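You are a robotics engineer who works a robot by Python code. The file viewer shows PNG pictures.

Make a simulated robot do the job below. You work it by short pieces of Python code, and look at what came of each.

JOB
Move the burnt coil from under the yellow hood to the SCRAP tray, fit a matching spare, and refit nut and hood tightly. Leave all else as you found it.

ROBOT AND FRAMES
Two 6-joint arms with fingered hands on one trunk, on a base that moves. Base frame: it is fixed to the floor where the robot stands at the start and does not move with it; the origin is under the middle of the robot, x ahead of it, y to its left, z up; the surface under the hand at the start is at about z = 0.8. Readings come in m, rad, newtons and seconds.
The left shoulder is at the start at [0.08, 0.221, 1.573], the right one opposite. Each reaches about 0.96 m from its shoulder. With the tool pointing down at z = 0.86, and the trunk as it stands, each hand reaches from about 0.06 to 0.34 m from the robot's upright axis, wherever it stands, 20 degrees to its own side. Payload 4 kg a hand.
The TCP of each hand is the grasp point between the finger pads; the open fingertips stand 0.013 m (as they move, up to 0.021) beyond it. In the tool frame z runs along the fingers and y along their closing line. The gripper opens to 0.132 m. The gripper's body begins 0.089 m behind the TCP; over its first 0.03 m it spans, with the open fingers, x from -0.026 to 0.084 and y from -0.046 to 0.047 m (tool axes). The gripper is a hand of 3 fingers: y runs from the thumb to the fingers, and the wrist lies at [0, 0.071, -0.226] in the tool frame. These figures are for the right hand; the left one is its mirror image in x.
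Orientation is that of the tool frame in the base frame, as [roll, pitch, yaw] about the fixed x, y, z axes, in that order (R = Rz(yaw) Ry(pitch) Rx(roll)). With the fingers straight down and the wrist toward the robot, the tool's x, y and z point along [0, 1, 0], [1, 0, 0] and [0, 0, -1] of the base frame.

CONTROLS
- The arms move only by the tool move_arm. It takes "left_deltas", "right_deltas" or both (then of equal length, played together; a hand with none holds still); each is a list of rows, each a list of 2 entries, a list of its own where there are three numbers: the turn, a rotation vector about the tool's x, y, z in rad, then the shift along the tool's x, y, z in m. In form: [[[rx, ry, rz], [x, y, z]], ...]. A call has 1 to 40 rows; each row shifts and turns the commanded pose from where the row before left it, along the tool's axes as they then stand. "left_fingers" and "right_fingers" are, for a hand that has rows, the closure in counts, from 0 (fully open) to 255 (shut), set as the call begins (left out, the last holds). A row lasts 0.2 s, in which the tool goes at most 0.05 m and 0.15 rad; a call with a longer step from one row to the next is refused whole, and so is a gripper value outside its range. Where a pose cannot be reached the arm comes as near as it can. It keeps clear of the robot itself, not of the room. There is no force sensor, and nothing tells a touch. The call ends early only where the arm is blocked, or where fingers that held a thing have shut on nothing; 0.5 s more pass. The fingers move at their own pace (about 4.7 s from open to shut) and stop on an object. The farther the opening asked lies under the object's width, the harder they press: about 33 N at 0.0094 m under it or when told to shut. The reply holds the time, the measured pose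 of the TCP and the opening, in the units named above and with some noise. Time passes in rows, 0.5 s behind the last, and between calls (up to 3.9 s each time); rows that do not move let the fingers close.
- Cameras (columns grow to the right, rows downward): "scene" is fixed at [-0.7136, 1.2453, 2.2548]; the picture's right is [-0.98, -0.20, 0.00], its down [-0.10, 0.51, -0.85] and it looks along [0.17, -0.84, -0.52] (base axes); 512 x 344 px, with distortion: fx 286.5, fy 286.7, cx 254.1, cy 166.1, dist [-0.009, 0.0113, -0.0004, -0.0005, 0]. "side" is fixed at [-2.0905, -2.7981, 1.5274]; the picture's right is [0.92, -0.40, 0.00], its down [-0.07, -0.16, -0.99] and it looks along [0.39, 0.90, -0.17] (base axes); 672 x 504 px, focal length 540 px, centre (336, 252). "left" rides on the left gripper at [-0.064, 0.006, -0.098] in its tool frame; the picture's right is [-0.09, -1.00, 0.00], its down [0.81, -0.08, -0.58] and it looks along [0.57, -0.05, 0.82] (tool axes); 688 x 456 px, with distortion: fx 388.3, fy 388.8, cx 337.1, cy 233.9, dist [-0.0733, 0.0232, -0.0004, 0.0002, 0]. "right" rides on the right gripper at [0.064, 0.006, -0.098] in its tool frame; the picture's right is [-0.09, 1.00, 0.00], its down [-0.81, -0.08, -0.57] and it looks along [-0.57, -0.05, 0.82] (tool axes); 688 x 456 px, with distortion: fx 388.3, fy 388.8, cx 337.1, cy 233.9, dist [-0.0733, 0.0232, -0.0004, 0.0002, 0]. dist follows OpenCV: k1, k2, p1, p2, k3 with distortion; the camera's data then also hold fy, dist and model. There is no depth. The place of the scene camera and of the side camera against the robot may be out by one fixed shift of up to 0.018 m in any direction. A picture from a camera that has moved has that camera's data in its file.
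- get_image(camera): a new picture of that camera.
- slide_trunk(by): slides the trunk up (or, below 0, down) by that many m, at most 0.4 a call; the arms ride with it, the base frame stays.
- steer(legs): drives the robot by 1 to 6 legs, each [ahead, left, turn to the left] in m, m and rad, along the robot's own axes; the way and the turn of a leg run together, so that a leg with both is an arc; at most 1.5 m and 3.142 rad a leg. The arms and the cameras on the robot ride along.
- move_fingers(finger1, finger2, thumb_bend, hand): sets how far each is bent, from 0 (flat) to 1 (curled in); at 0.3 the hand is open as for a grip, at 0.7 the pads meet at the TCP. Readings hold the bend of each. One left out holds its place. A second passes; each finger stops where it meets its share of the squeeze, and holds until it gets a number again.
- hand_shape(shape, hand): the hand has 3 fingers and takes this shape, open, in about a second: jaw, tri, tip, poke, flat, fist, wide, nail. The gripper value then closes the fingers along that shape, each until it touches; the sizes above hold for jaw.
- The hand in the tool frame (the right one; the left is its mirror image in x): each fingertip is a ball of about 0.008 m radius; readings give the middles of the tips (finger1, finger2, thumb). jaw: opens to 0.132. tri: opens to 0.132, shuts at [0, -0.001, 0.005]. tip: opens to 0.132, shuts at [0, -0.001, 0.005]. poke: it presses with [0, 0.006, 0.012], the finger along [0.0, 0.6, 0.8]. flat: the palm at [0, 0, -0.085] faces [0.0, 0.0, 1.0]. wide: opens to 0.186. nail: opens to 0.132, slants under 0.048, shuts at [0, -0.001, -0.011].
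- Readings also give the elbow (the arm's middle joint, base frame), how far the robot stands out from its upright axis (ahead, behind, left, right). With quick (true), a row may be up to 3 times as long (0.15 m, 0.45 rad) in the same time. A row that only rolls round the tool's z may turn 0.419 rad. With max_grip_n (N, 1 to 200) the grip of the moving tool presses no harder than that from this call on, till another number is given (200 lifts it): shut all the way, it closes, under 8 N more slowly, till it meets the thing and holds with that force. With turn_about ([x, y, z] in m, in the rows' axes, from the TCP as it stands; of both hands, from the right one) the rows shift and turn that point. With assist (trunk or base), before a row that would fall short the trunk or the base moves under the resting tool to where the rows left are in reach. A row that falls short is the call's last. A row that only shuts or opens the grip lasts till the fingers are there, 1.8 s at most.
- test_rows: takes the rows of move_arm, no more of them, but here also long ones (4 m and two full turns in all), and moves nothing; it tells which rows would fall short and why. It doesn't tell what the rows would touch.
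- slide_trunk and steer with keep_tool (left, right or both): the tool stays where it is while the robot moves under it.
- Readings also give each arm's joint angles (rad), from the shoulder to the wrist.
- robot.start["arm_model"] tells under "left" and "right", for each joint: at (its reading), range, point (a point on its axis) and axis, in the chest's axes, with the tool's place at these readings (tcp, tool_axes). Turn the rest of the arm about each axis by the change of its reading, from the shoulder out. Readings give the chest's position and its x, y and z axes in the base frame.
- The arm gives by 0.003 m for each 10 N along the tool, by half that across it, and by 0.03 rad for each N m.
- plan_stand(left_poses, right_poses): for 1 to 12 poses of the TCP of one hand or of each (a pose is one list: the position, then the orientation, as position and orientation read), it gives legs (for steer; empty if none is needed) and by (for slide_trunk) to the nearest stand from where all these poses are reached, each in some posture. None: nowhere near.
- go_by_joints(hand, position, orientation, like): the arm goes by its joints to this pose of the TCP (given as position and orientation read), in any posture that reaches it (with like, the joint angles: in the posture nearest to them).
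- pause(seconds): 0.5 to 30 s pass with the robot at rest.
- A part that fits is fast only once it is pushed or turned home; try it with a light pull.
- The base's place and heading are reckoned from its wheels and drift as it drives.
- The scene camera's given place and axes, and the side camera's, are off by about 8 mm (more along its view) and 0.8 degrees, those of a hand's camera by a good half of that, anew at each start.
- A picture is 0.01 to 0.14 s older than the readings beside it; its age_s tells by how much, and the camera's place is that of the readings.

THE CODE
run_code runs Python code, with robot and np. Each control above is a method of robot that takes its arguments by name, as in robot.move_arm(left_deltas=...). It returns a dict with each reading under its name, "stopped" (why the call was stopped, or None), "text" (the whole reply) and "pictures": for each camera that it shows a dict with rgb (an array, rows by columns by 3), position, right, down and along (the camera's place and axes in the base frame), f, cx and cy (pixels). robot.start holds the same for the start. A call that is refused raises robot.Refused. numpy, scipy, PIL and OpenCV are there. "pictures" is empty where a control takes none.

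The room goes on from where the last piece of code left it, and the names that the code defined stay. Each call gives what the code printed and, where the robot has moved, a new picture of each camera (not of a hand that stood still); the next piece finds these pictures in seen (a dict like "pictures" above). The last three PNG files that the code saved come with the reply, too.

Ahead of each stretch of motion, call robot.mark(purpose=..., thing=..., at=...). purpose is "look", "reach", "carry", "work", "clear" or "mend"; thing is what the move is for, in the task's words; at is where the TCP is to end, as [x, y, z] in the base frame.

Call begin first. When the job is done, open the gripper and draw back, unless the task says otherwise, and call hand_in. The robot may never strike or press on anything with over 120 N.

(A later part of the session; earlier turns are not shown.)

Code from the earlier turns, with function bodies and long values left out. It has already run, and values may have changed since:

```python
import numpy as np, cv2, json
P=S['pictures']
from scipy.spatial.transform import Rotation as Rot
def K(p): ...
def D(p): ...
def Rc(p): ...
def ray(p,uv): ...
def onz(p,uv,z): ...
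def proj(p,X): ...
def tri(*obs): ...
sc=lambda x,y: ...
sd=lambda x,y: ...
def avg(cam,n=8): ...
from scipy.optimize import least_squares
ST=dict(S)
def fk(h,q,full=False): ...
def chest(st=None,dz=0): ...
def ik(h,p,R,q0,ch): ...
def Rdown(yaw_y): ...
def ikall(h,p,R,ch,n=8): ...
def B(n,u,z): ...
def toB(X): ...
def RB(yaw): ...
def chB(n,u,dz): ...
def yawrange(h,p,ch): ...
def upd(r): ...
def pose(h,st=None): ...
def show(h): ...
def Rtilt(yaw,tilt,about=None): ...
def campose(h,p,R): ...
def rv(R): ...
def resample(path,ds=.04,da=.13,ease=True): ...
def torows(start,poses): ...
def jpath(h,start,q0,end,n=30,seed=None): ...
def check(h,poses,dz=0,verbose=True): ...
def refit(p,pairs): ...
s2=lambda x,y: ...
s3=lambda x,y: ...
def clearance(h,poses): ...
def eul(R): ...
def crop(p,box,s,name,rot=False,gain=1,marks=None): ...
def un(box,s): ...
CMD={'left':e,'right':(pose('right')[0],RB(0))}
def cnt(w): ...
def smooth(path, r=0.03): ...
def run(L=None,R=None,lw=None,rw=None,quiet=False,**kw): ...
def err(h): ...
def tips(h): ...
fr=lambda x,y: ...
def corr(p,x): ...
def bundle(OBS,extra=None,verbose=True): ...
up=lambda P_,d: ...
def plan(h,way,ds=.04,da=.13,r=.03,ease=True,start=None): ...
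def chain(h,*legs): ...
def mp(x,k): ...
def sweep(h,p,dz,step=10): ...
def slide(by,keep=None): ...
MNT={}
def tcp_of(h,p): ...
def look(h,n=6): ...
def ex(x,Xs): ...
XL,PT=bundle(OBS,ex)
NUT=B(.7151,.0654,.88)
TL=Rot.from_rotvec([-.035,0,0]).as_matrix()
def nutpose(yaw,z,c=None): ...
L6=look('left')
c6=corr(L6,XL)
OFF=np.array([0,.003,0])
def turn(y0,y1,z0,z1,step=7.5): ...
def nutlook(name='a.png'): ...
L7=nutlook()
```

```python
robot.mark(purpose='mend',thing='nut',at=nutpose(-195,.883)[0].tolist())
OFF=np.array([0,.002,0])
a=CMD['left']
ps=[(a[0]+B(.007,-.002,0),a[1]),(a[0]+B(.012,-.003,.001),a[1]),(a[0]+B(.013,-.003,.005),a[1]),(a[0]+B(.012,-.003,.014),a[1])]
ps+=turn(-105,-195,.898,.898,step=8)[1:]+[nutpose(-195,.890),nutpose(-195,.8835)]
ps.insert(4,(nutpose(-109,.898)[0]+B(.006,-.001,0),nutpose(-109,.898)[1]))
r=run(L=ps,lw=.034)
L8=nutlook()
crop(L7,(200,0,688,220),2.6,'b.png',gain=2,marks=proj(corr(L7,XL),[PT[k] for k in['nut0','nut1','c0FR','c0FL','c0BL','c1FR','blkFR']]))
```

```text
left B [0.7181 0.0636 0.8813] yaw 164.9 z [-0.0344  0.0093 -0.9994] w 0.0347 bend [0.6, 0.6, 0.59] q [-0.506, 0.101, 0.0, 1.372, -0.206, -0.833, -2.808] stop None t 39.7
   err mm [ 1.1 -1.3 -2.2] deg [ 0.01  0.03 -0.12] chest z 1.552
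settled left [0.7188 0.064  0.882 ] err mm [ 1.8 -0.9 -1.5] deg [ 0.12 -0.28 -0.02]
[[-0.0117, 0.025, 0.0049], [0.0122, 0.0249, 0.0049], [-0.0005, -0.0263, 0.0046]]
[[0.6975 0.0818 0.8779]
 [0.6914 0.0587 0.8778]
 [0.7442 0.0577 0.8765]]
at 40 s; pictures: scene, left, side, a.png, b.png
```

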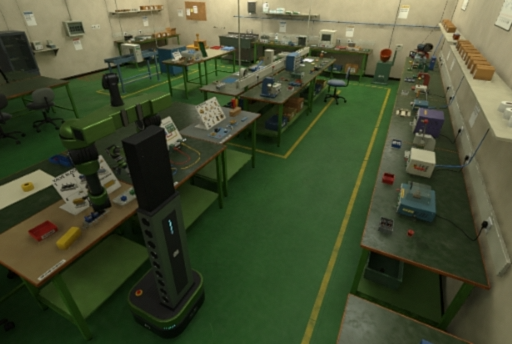

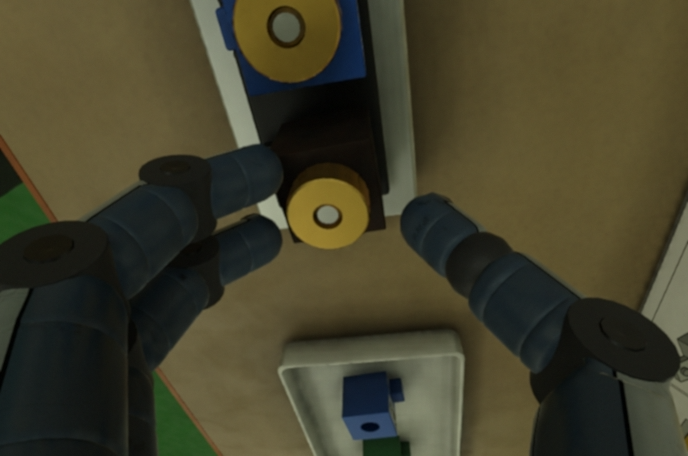

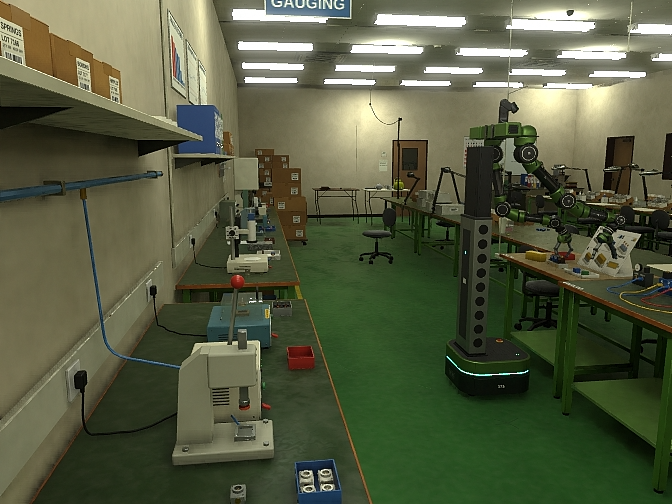

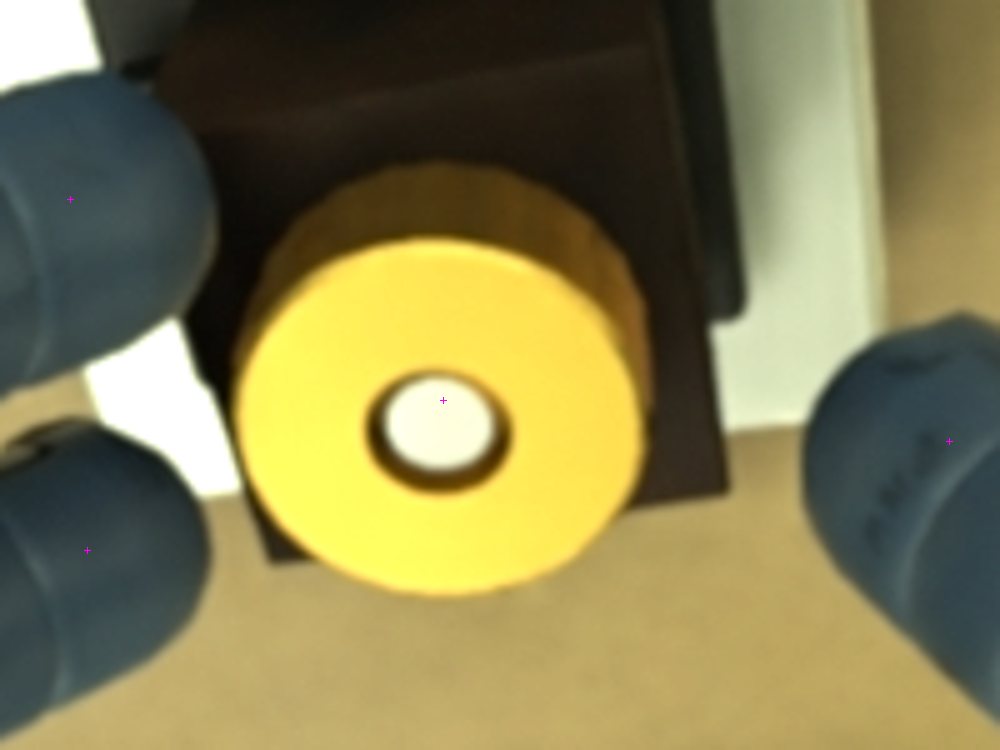

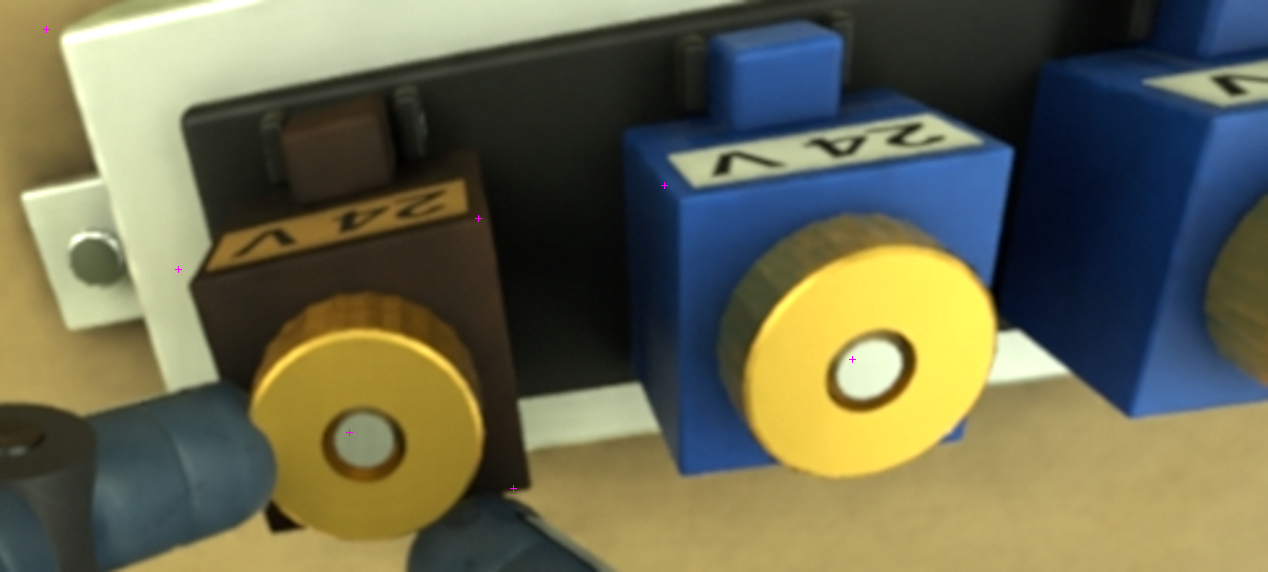

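```python
TL=Rot.from_rotvec([-.01,0,0]).as_matrix()
NUT=B(.7148,.0654,.88)
robot.mark(purpose='work',thing='nut',at=nutpose(135,.888)[0].tolist())
r=run(L=[nutpose(-195,.8842)]*4,lw=0,max_grip_n=10)
L9=nutlook('b.png')
r=run(L=turn(-195,-75,.8842,.8854))
L10=nutlook('a.png')
```

```text
left B [0.7176 0.0644 0.8823] yaw 164.9 z [-0.0112  0.003  -0.9999] w 0.0164 bend [0.65, 0.66, 0.65] q [-0.51, 0.086, 0.0, 1.386, -0.218, -0.81, -2.796] stop None t 41.5
   err mm [ 0.9 -0.5 -1.9] deg [ 0.02  0.09 -0.12] chest z 1.552
settled left [0.7182 0.0636 0.8807] err mm [ 1.4 -1.2 -3.5] deg [ 0.13 -0.12  0.03]
[[-0.0116, 0.0159, 0.0049], [0.0121, 0.0152, 0.0047], [0.0003, -0.0149, 0.003]]
[[0.7058 0.079  0.8759]
 [0.7003 0.0559 0.8761]
 [0.7325 0.0595 0.8775]]
left B [0.7152 0.0679 0.8843] yaw -74.9 z [ 0.0007 -0.0025 -1.    ] w 0.0152 bend [0.66, 0.66, 0.65] q [-0.572, 0.438, 0.0, 0.897, -0.466, -1.855, -0.744] stop None t 45.6
   err mm [ 0.9  0.6 -1.1] deg [0.41 0.11 0.09] chest z 1.5514
settled left [0.7147 0.0674 0.8846] err mm [ 0.4  0.1 -0.8] deg [0.55 0.13 0.21]
[[-0.012, 0.0155, 0.0048], [0.012, 0.0132, 0.0052], [0.0002, -0.0163, 0.0032]]
[[0.7071 0.0493 0.8798]
 [0.7297 0.0578 0.8794]
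 [0.7106 0.0832 0.8814]]
at 46 s; pictures: scene, left, side, b.png, a.png
```

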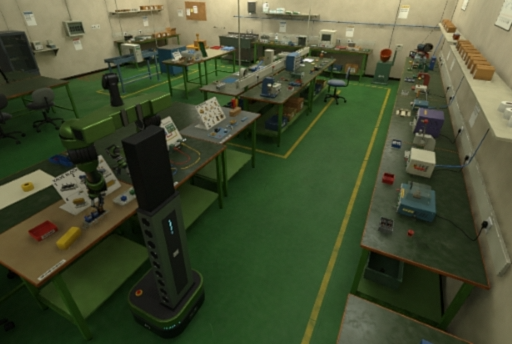

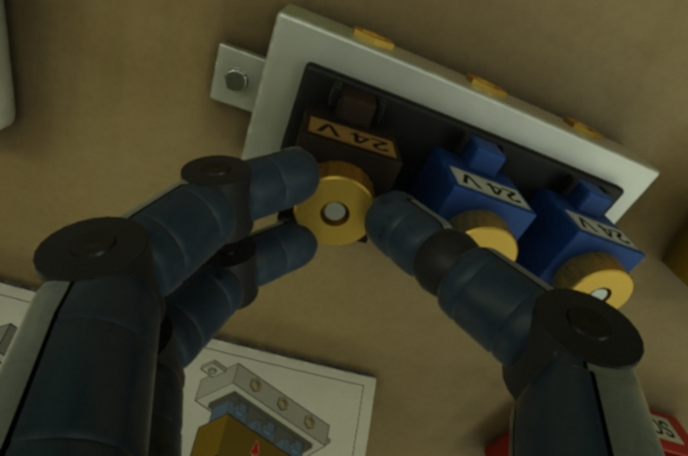

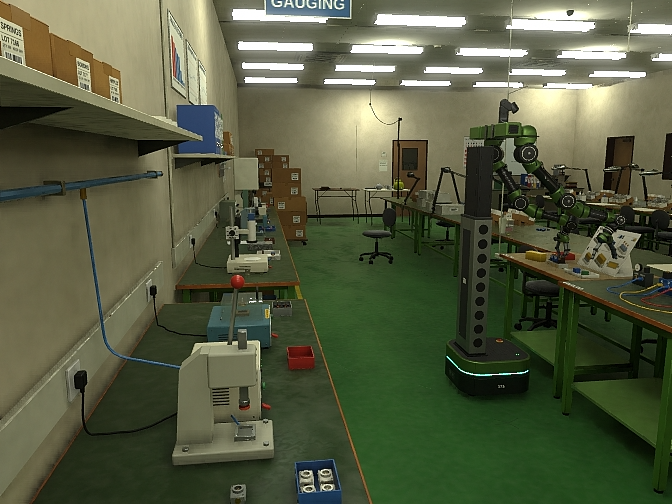

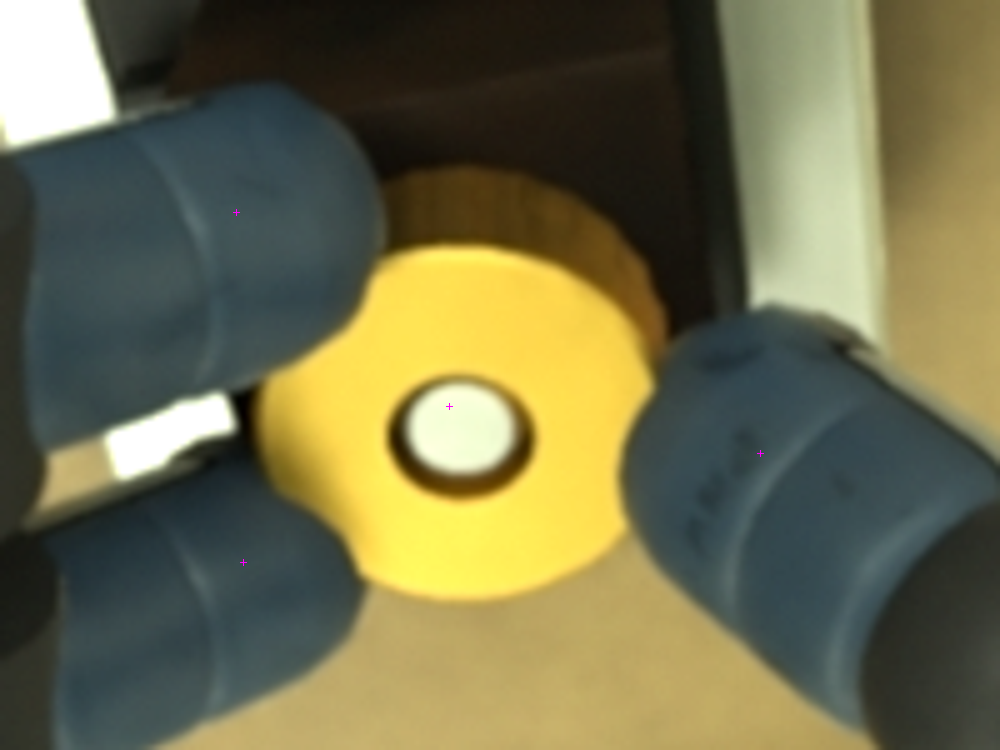

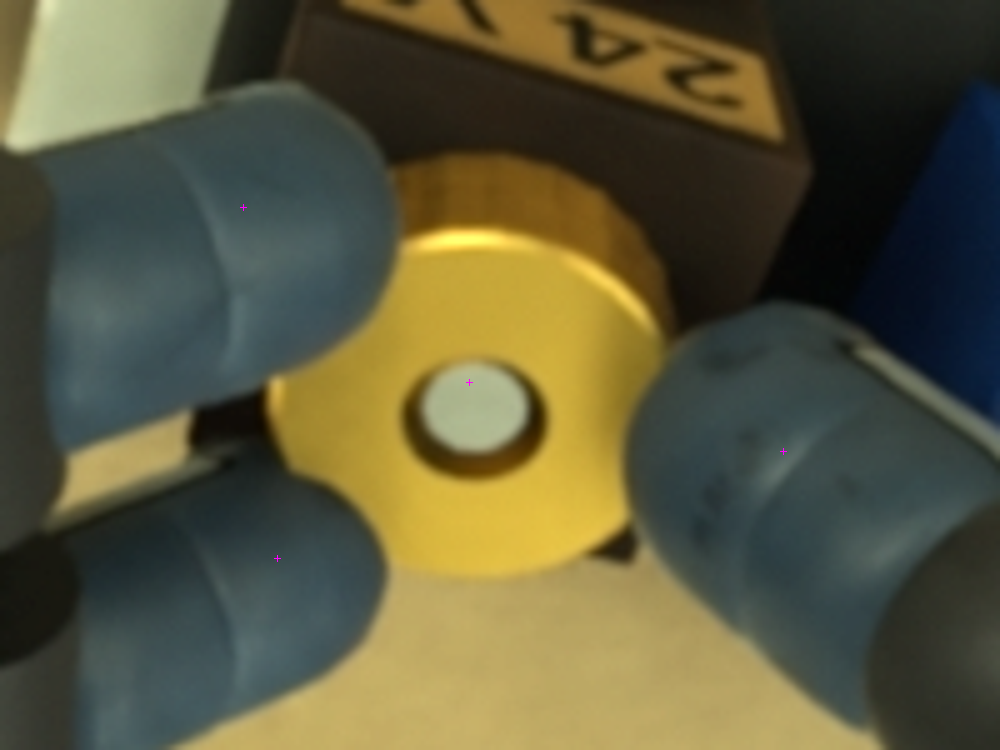

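```python
from scipy.ndimage import map_coordinates,gaussian_filter1d
def toolcam(h,x):
    d=dict(P[h]);d['position']=MNT[h][0];d['right'],d['down'],d['along']=MNT[h][1].T;return corr(d,x)
TC=toolcam('left',XL)
def edges(img,cam,c,r0,r1,angs,sign):
    out=[];rs=np.linspace(r0,r1,60)
    for a in np.radians(angs):
        uv=proj(cam,c+np.outer(rs,[np.cos(a),np.sin(a),0]));v=map_coordinates(img,[uv[:,1],uv[:,0]],order=3)
        g=gaussian_filter1d(v,2,order=1)*sign;i=g[3:-3].argmax()+3;out.append(uv[i])
    return np.array(out)
def circ(cam,uvs,z):
    X=np.array([onz(cam,uv,z)[:2] for uv in uvs])
    r_=least_squares(lambda x:np.linalg.norm(X-x[:2],axis=1)-x[2],[*X.mean(0),.005],loss='soft_l1',f_scale=1e-4);return r_.x
def nutmeas(p,uv,z=.003):
    im=p['rgb'].astype(float);c=onz(TC,uv,z)
    A=np.arange(0,360,10)
    s=circ(TC,edges(im[...,2],TC,c,.0015,.0045,A,-1),z)
    h=circ(TC,edges(im[...,0]-im[...,2],TC,c,.0032,.0058,A,1),z)
    o=circ(TC,edges(im[...,0]-im[...,2],TC,np.r_[h[:2],z],.010,.0145,list(range(-50,15,5))+list(range(170,240,5)),-1),z)
    d=np.linalg.norm(np.r_[h[:2],z]-TC['position']);tanv=np.linalg.norm(h[:2]-TC['position'][:2])/(z-TC['position'][2])
    print('stud',(s*1e3).round(2),'hole',(h*1e3).round(2),'outer',(o*1e3).round(2),'recess mm %.2f'%((h[0]-s[0])/tanv*1e3),'top z(R=12) %.4f'%(TC['position'][2]+(z-TC['position'][2])*.012/o[2]))
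k5=un((240,130),5)
nutmeas(L6,k5(451,434));nutmeas(L8,k5(438,432));nutmeas(L9,k5(461,437));nutmeas(L10,k5(476,418))
```

```text
stud [0.51 3.16 3.14] hole [0.72 3.08 4.18] outer [ 0.45  3.24 12.19] recess mm 0.32 top z(R=12) 0.0015
stud [0.   3.89 3.09] hole [0.69 3.96 4.07] outer [ 0.23  3.84 12.02] recess mm 1.07 top z(R=12) 0.0028
stud [0.21 2.61 3.09] hole [0.83 2.53 4.17] outer [ 0.44  2.45 12.04] recess mm 0.97 top z(R=12) 0.0027
stud [-1.29  1.92  3.  ] hole [-0.35  1.83  4.09] outer [-0.91  1.77 11.75] recess mm 1.49 top z(R=12) 0.0051
at 46 s; pictures: none, as the robot has not moved
```

```python
ps=turn(-75,135,.883,.883,step=8)
ps[0]=up(ps[0],.0016);ps[1]=up(ps[1],.0008)
check('left',ps,verbose=False)
r=run(L=ps)
L11=nutlook('a.png')
def findstud(p,uv0=(335,214),w=22):
    im=p['rgb'].astype(float);x0,y0=int(uv0[0]),int(uv0[1]);b=cv2.GaussianBlur(im[...,2],(0,0),4)[y0-w:y0+w,x0-w:x0+w];j,i=np.unravel_index(b.argmax(),b.shape);return (x0-w+i,y0-w+j)
nutmeas(L11,findstud(L11))
```

```text
left B [0.7166 0.0637 0.8837] yaw 135.2 z [-0.0117  0.0018 -0.9999] w 0.0152 bend [0.66, 0.66, 0.66] q [-0.424, 0.089, 0.0, 1.386, 0.307, -0.84, 2.655] stop None t 51.6
   err mm [ 0.4 -0.3  0.7] deg [-0.3   0.27  0.2 ] chest z 1.5529
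settled left [0.716  0.0639 0.8825] err mm [-0.2 -0.1 -0.5] deg [-0.23  0.05  0.16]
[[-0.012, 0.0155, 0.0048], [0.0119, 0.0149, 0.0045], [-0.0001, -0.0149, 0.0025]]
[[0.7134 0.0833 0.8778]
 [0.697  0.066  0.8781]
 [0.7266 0.0535 0.8799]]
stud [-0.57  2.78  3.01] hole [0.25 2.79 4.23] outer [ 0.34  2.83 11.85] recess mm 1.28 top z(R=12) 0.0042
at 52 s; pictures: scene, left, side, a.png
```

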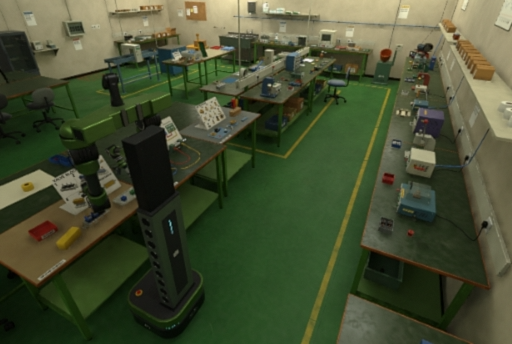

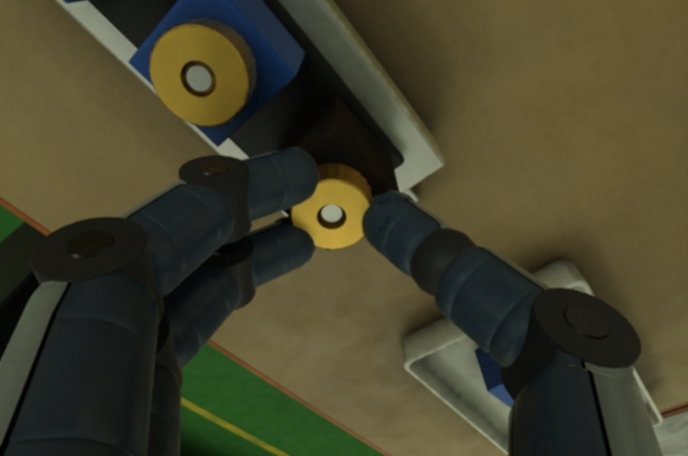

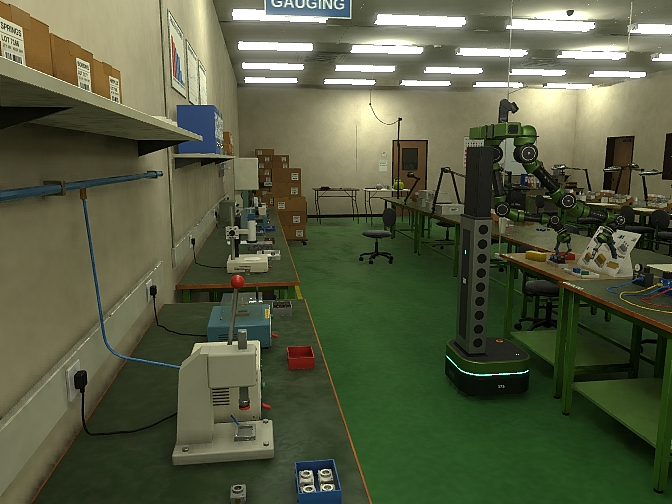

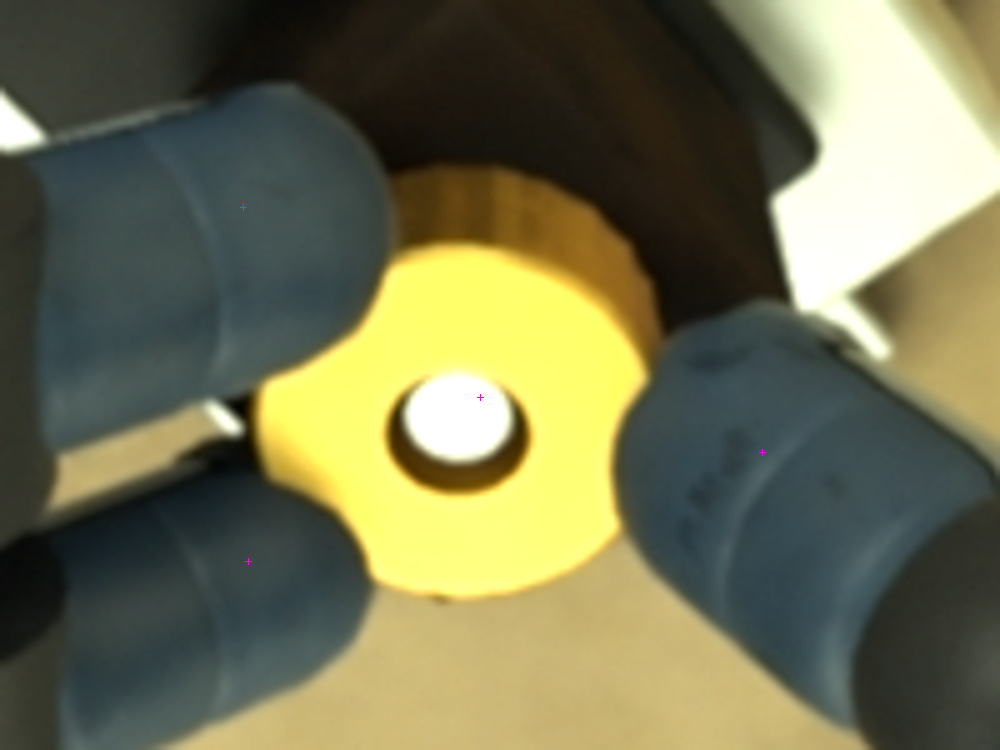

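```python
r=run(L=[nutpose(135,.8842),nutpose(135,.8855)])
L12=nutlook('a.png');nutmeas(L12,findstud(L12))
```

```text
left B [0.7165 0.0638 0.8842] yaw 135.2 z [-0.0117  0.0046 -0.9999] w 0.0152 bend [0.66, 0.66, 0.65] q [-0.424, 0.087, 0.0, 1.389, 0.307, -0.843, 2.655] stop None t 52.2
   err mm [ 0.3 -0.2 -1.3] deg [-0.14  0.27  0.2 ] chest z 1.5529
settled left [0.7162 0.0621 0.884 ] err mm [-0.  -1.9 -1.5] deg [-0.14 -0.02  0.17]
[[-0.012, 0.0155, 0.0048], [0.0119, 0.0149, 0.0045], [-0.0001, -0.0149, 0.0025]]
[[0.7136 0.0816 0.8794]
 [0.6972 0.0642 0.8797]
 [0.7268 0.0517 0.8814]]
stud [-0.86  2.67  2.99] hole [-0.02  2.61  4.28] outer [ 0.06  2.68 11.73] recess mm 1.32 top z(R=12) 0.0051
at 52 s; pictures: scene, side, a.png
```

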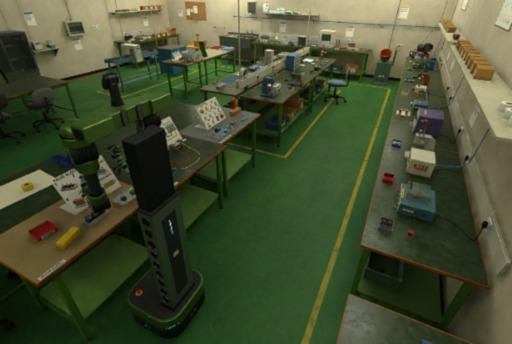

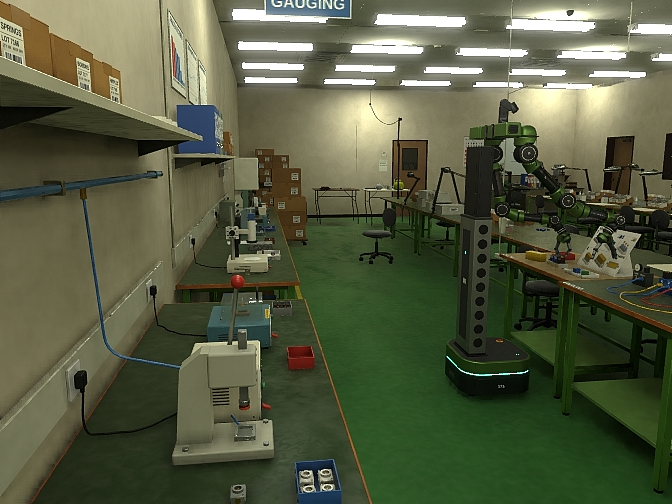

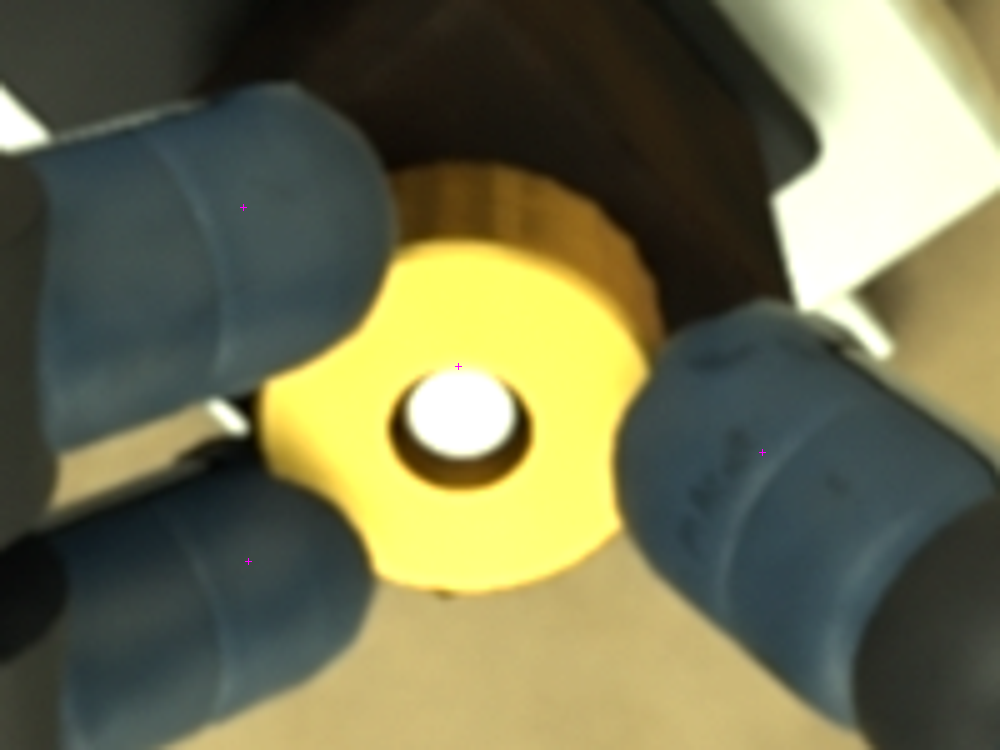

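```python
def rewind(y0,y1,z1,w=.034,zup=.899):
    z0=CMD['left'][0][2];c=NUT.copy();c[2]=zup
    n=int(np.ceil(abs(y1-y0)/19))+1;wt=np.ones(n);wt[0]=wt[-1]=.5;s=np.cumsum(wt)/wt.sum()
    ps=[nutpose(y0,z0-.0005),nutpose(y0,z0-.0005),nutpose(y0,z0),nutpose(y0,z0),nutpose(y0,z0+.004),(c,RB(y0))]+[(c,RB(y0+(y1-y0)*a)) for a in s]+[nutpose(y1,z1+.006),nutpose(y1,z1+.002),nutpose(y1,z1)]
    return run(L=ps,lw=w)
robot.mark(purpose='work',thing='nut',at=nutpose(135,.885)[0].tolist())
r=rewind(135,-195,.884)
L13=nutlook('b.png');nutmeas(L13,findstud(L13))
```

```text
left B [0.716  0.0641 0.884 ] yaw 165.1 z [-0.0085  0.0054 -0.9999] w 0.0351 bend [0.59, 0.6, 0.59] q [-0.513, 0.082, 0.0, 1.396, -0.223, -0.817, -2.789] stop None t 59.0
   err mm [-0.7 -0.8  0. ] deg [ 0.16 -0.07  0.11] chest z 1.5529
settled left [0.7166 0.0643 0.885 ] err mm [-0.1 -0.6  1. ] deg [ 0.15 -0.05  0.18]
[[-0.012, 0.026, 0.0048], [0.0124, 0.025, 0.0049], [-0.0004, -0.0265, 0.0034]]
[[0.6945 0.0826 0.8805]
 [0.6892 0.0588 0.8803]
 [0.7423 0.058  0.8813]]
stud [-1.92  1.75  2.98] hole [-1.1   1.76  4.3 ] outer [-1.13  1.55 11.85] recess mm 1.31 top z(R=12) 0.0042
at 59 s; pictures: scene, left, side, b.png
```

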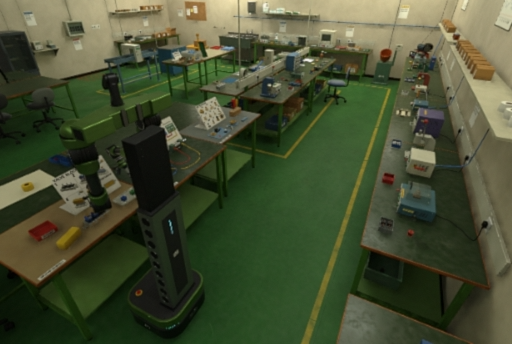

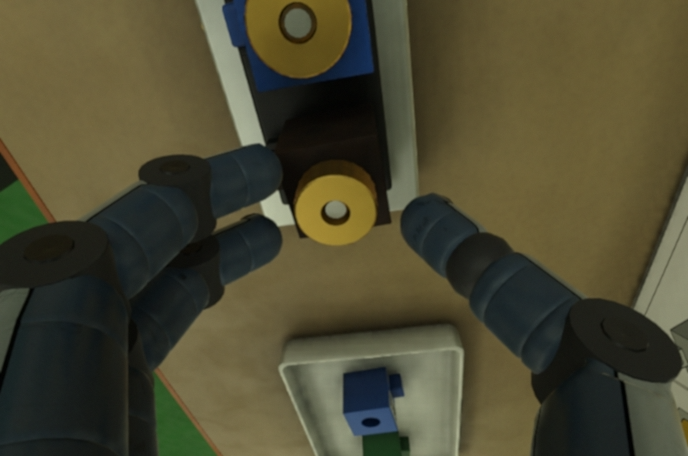

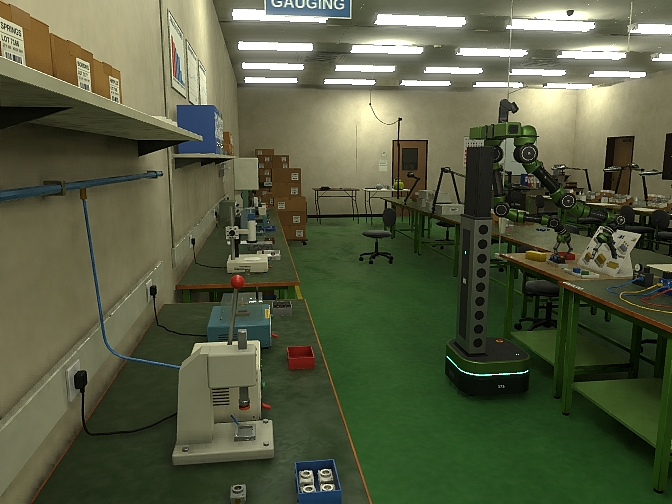

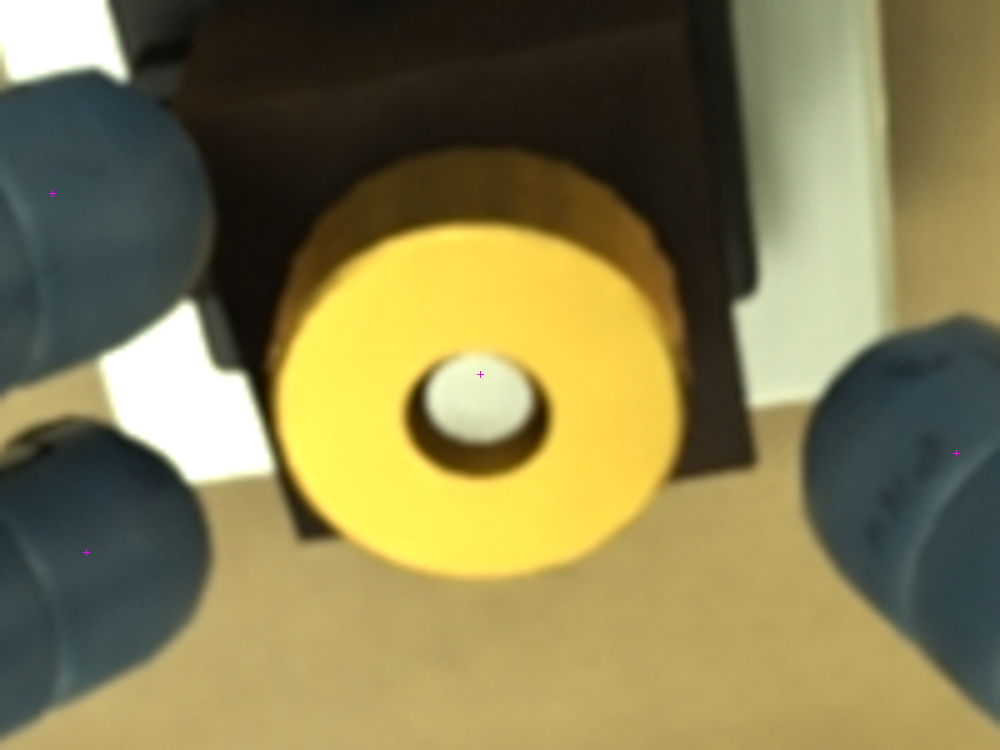

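```python
def studc(p,uv0,w=16):
    x0,y0=findstud(p,uv0,w);b=p['rgb'][y0-14:y0+15,x0-14:x0+15,2].astype(float);Y,X=np.mgrid[-14:15,-14:15]
    hi=b[12:17,12:17].mean();m=np.clip((b-.45*hi)/(.3*hi),0,1)*(X**2+Y**2<14.5**2)
    return np.array([x0+(m*X).sum()/m.sum(),y0+(m*Y).sum()/m.sum()])
def rel(p,uv0,uv1):
    c=corr(p,XL);a,b=studc(p,uv0),studc(p,uv1)
    z=c['position'][2]-.1;A,Bq=onz(c,a,z),onz(c,b,z);s=.05/np.linalg.norm(A-Bq);A=c['position']+(A-c['position'])*s
    print('stud abs',toB(A),'tcp above stud %.4f'%(p['tcp'][0][2]-A[2]),'stud in tool',p['tcp'][1].T@(A-p['tcp'][0]))
rel(L6,(330,216),(288,25));rel(L8,(328,214),(286,25));rel(L9,(332,215),(292,25));rel(L11,(331,213),(199,79));rel(L13,(335,209),(297,21));rel(L7,(340,169),(533,142))
```

```text
stud abs [0.7167 0.0654 0.879 ] tcp above stud 0.0012 stud in tool [-0.0007  0.0032  0.0013]
stud abs [0.715  0.0652 0.8792] tcp above stud 0.0027 stud in tool [-0.0002  0.0039  0.0028]
stud abs [0.7156 0.0644 0.878 ] tcp above stud 0.0027 stud in tool [-0.0001  0.0026  0.0027]
stud abs [0.7135 0.0653 0.8771] tcp above stud 0.0053 stud in tool [0.0007 0.0027 0.0054]
stud abs [0.7151 0.0655 0.8795] tcp above stud 0.0054 stud in tool [-0.0007  0.0017  0.0055]
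stud abs [0.7157 0.0668 0.8779] tcp above stud 0.0030 stud in tool [-0.0149  0.0016  0.0026]
at 59 s; pictures: none, as the robot has not moved
```

```python
r=run(L=[nutpose(-195,.882)]*5,lw=0,max_grip_n=10);print(ST['left_fingertips'])
p=look('left',3);rel(p,(333,213),(295,24))
ps=turn(-195,135,.8826,.8838,step=9)+[nutpose(135,.8855)]
r=run(L=ps)
L14=nutlook('a.png');nutmeas(L14,findstud(L14))
```

```text
left B [0.7164 0.0641 0.8824] yaw 165.1 z [-0.0104  0.0059 -0.9999] w 0.0178 bend [0.65, 0.66, 0.64] q [-0.513, 0.084, 0.0, 1.388, -0.225, -0.813, -2.787] stop None t 60.6
   err mm [-0.4 -0.8  0.4] deg [0.19 0.04 0.11] chest z 1.5529
[[-0.012, 0.0163, 0.0056], [0.0121, 0.0143, 0.0049], [-0.0001, -0.0171, 0.0026]]
settled left [0.7169 0.0657 0.8815] err mm [ 0.2  0.8 -0.5] deg [ 0.2  -0.    0.24]
stud abs [0.7155 0.0669 0.8785] tcp above stud 0.0030 stud in tool [-0.0008  0.0017  0.003 ]
left B [0.7171 0.0636 0.8841] yaw 135.2 z [-0.0096  0.0039 -0.9999] w 0.0164 bend [0.66, 0.66, 0.65] q [-0.424, 0.086, 0.0, 1.389, 0.304, -0.838, 2.658] stop None t 68.7
   err mm [ 0.9 -0.3 -1.4] deg [-0.18  0.15  0.2 ] chest z 1.551
settled left [0.7165 0.0634 0.8829] err mm [ 0.3 -0.6 -2.6] deg [-0.15 -0.06  0.28]
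[[-0.0119, 0.0142, 0.0054], [0.0119, 0.0142, 0.005], [0.0002, -0.0149, 0.0022]]
[[0.7148 0.0819 0.8776]
 [0.698  0.0649 0.878 ]
 [0.7269 0.0528 0.8806]]
stud [0.14 2.2  2.88] hole [-0.55  2.29  3.89] outer [ 1.27  1.93 12.23] recess mm -1.10 top z(R=12) 0.0012
at 69 s; pictures: scene, left, side, a.png
```

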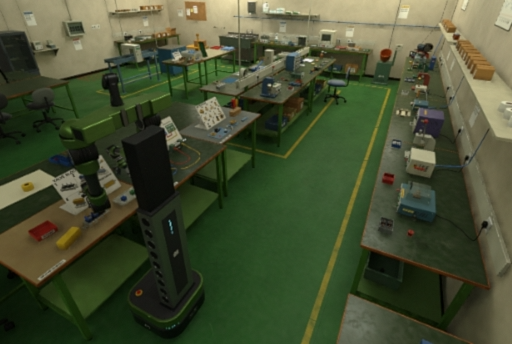

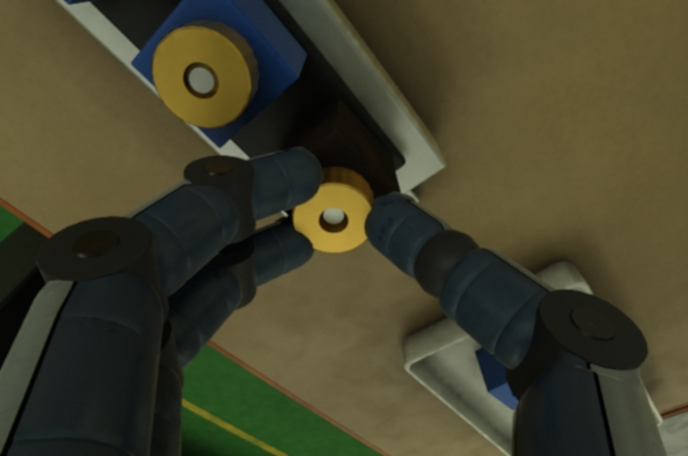

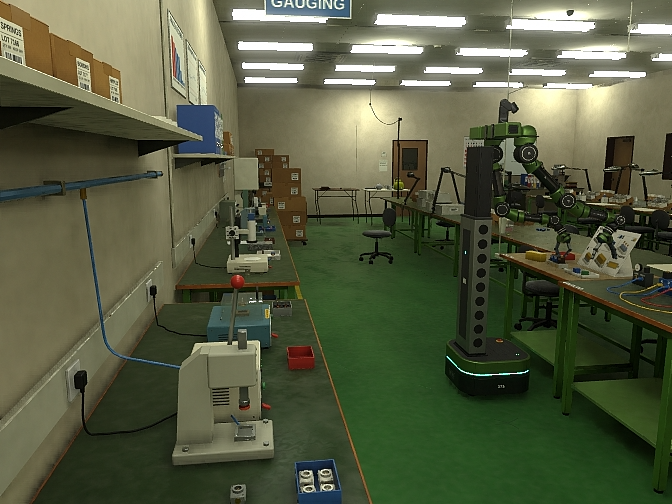

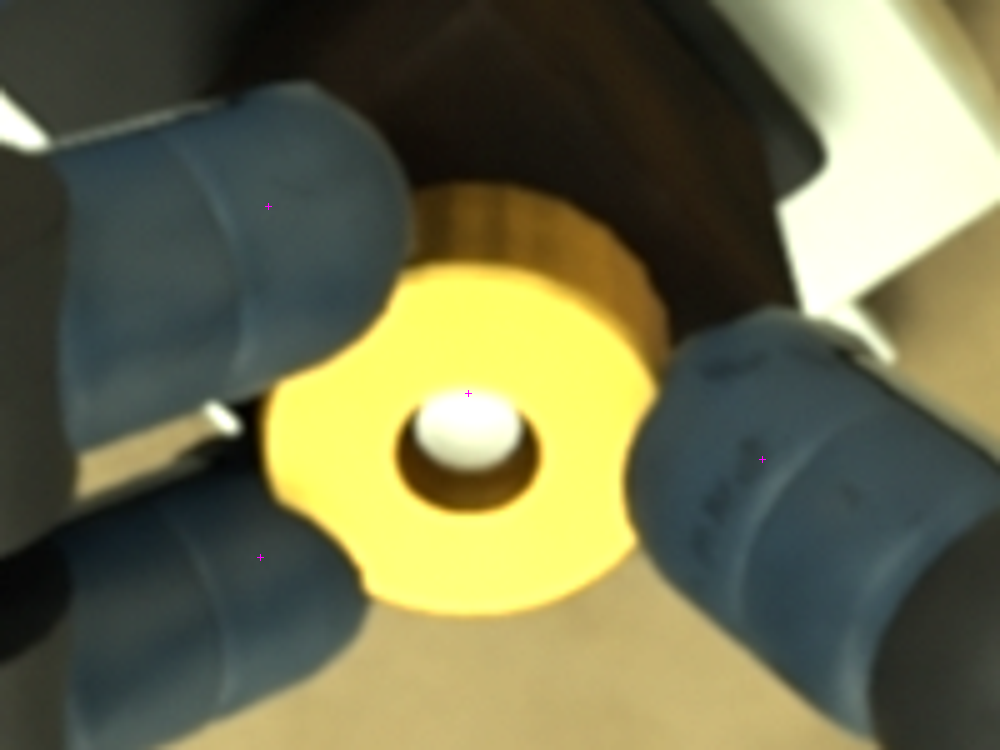

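```python
r=rewind(135,-195,.8828)
r=run(L=[nutpose(-195,.8825)]*5,lw=0,max_grip_n=10);print(ST['left_fingertips'])
p=nutlook('b.png');nutmeas(p,findstud(p))
ps=turn(-195,135,.883,.8843,step=9)+[nutpose(135,.8868)]
r=run(L=ps)
L15=nutlook('a.png');nutmeas(L15,findstud(L15))
```

```text
left B [0.7166 0.0633 0.8822] yaw 165.1 z [-0.009   0.0034 -1.    ] w 0.0342 bend [0.6, 0.6, 0.6] q [-0.511, 0.086, 0.0, 1.384, -0.225, -0.808, -2.787] stop None t 75.4
   err mm [-0.2 -1.6 -0.6] deg [ 0.05 -0.04  0.05] chest z 1.5511
left B [0.7165 0.065  0.882 ] yaw 165.4 z [-0.0156  0.002  -0.9999] w 0.0192 bend [0.62, 0.64, 0.65] q [-0.51, 0.086, 0.0, 1.384, -0.222, -0.812, -2.789] stop None t 77.6
   err mm [-0.2  0.2 -0.5] deg [-0.03  0.34  0.39] chest z 1.5517
[[-0.0121, 0.0211, 0.0059], [0.0117, 0.0193, 0.0059], [-0.0008, -0.0161, 0.0029]]
settled left [0.7178 0.0651 0.8814] err mm [ 1.1  0.2 -1.1] deg [0.24 0.1  0.4 ]
[[-0.0121, 0.0211, 0.0059], [0.0117, 0.0193, 0.0059], [-0.0008, -0.0161, 0.0029]]
[[0.7004 0.0822 0.8758]
 [0.6961 0.0587 0.8757]
 [0.7336 0.0618 0.8783]]
stud [1.34 2.17 2.92] hole [1.28 1.97 3.87] outer [ 2.77  2.12 12.39] recess mm -0.09 top z(R=12) -0.0000
left B [0.7159 0.0627 0.8845] yaw 135.5 z [-0.016   0.0088 -0.9998] w 0.0165 bend [0.66, 0.65, 0.66] q [-0.426, 0.093, 0.0, 1.386, 0.295, -0.846, 2.669] stop None t 85.9
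   err mm [-0.3 -1.3 -2.3] deg [0.1  0.51 0.49] chest z 1.551
settled left [0.7185 0.0628 0.8834] err mm [ 2.3 -1.1 -3.4] deg [0.1  0.34 0.55]
[[-0.0114, 0.0157, 0.0029], [0.0123, 0.0165, 0.0061], [0.0, -0.0142, 0.0028]]
[[0.7153 0.082  0.8807]
 [0.6981 0.0657 0.8776]
 [0.7286 0.0529 0.8804]]
stud [0.14 3.   2.64] hole [-0.22  3.03  4.46] outer [ 0.35  2.93 13.58] recess mm -0.56 top z(R=12) -0.0080
at 86 s; pictures: scene, side, b.png, a.png
```

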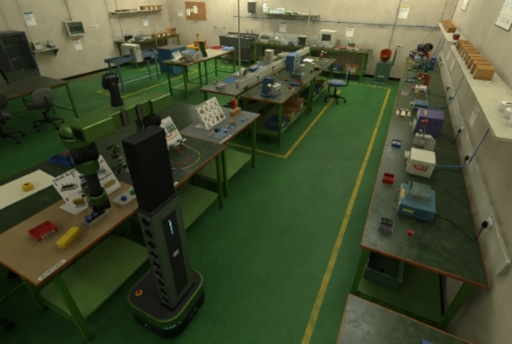

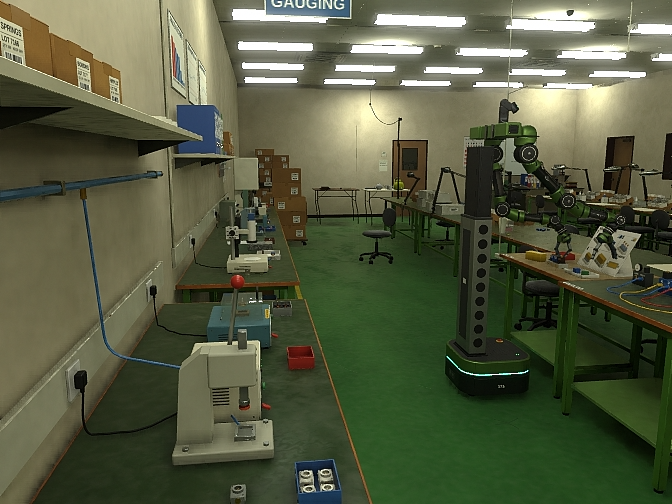

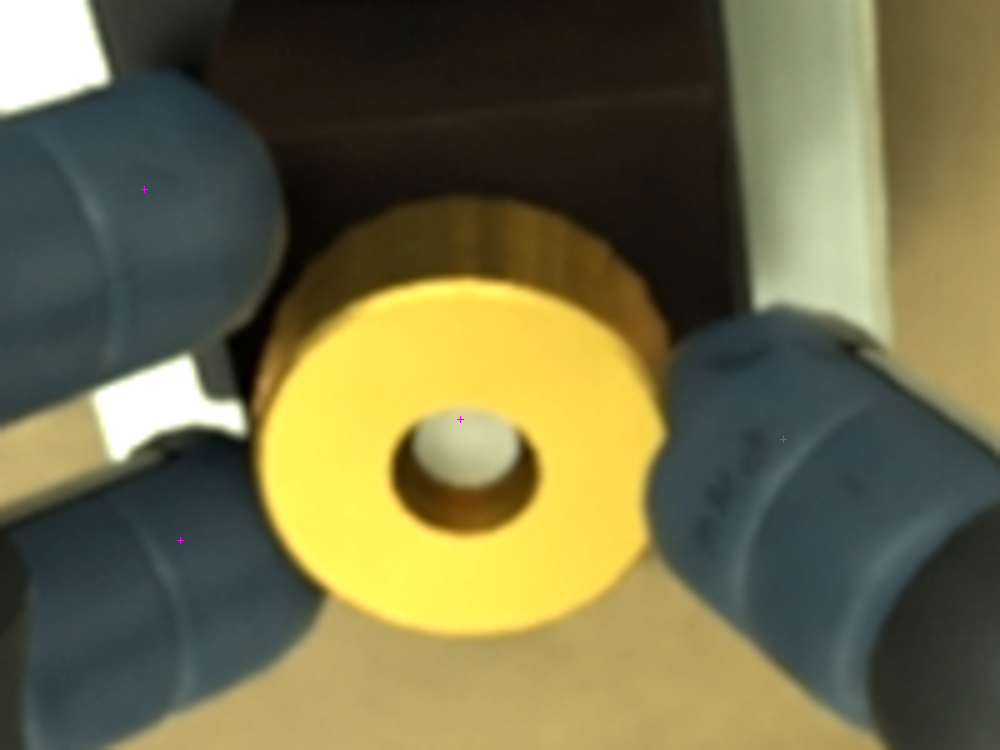

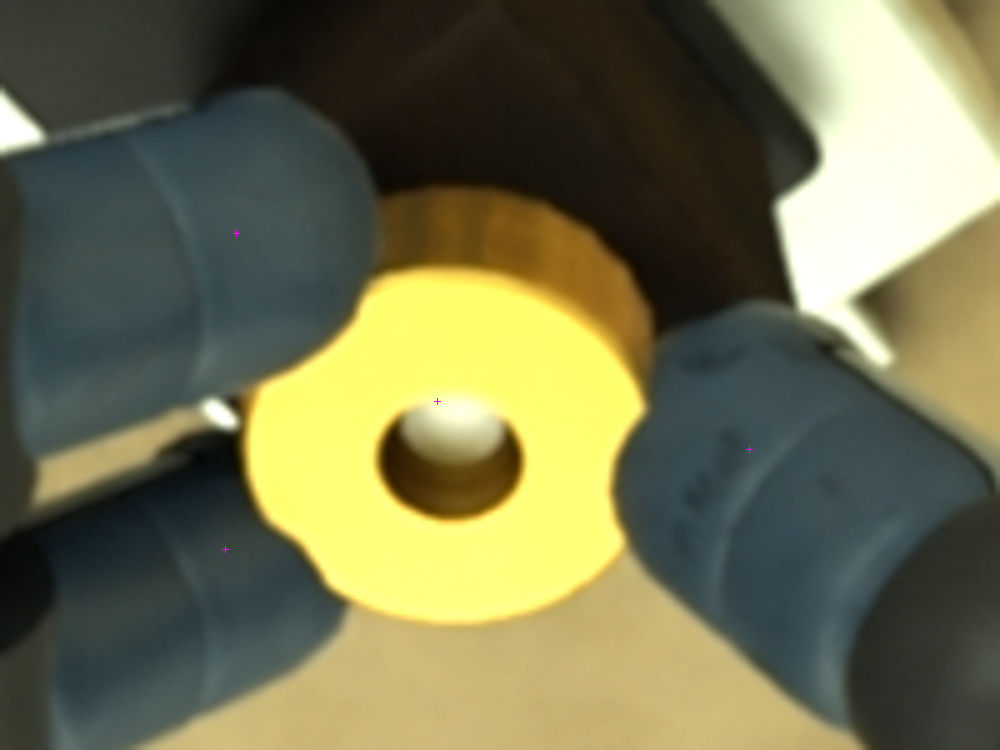

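```python
def nut2(p,uv):
    # the neighbour nut as a gauge: its outer circle in the tool frame
    im=p['rgb'].astype(float);z=.004;c=onz(TC,studc(p,uv),z)
    print('neighbour stud px',studc(p,uv).round(1))
for p_ in[L11,L12,L14,L15]:
    nut2(p_,(199,79));rel(p_,(332,214),(199,79))
crop(L15,(0,0,688,456),1.5,'a.png',gain=1.4)
```

```text
neighbour stud px [198.3  78. ]
stud abs [0.7135 0.0653 0.8771] tcp above stud 0.0053 stud in tool [0.0007 0.0027 0.0054]
neighbour stud px [199.6  77.8]
stud abs [0.7138 0.0634 0.8782] tcp above stud 0.0059 stud in tool [0.0008 0.0026 0.0059]
neighbour stud px [200.7  79.6]
stud abs [0.7143 0.0642 0.8779] tcp above stud 0.0050 stud in tool [0.001  0.0021 0.0051]
neighbour stud px [198.  78.]
stud abs [0.7161 0.0644 0.8772] tcp above stud 0.0062 stud in tool [0.0006 0.0028 0.0062]
at 86 s; pictures: a.png
```

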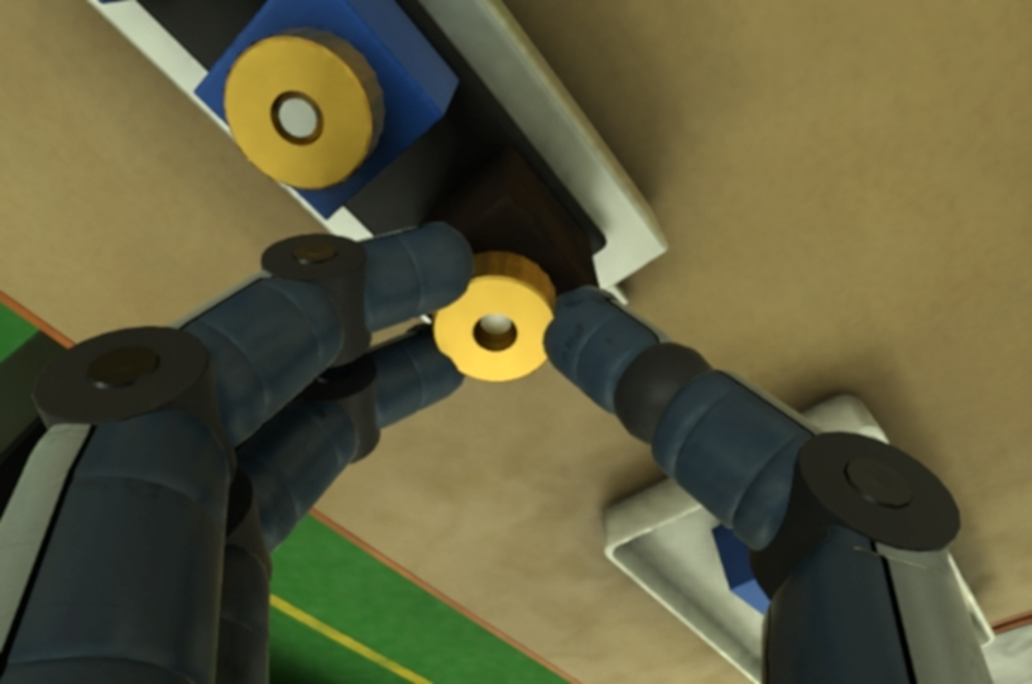

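```python
r=run(L=[nutpose(135,.888),nutpose(135,.8893)])
L16=nutlook('a.png');rel(L16,(332,210),(199,79))
```

```text
left B [0.7158 0.0626 0.8849] yaw 135.5 z [-0.0154  0.0123 -0.9998] w 0.0162 bend [0.65, 0.65, 0.66] q [-0.428, 0.091, 0.0, 1.388, 0.293, -0.848, 2.67] stop None t 86.5
   err mm [-0.4 -1.4 -4.4] deg [0.31 0.47 0.49] chest z 1.551
settled left [0.7185 0.0627 0.8838] err mm [ 2.3 -1.2 -5.5] deg [0.17 0.34 0.55]
[[-0.0114, 0.0157, 0.0029], [0.0123, 0.0165, 0.0061], [0.0, -0.0142, 0.0028]]
[[0.7152 0.0819 0.8812]
 [0.698  0.0656 0.878 ]
 [0.7286 0.0528 0.8808]]
stud abs [0.7161 0.0644 0.8773] tcp above stud 0.0066 stud in tool [0.0005 0.0028 0.0066]
at 87 s; pictures: scene, side, a.png
```

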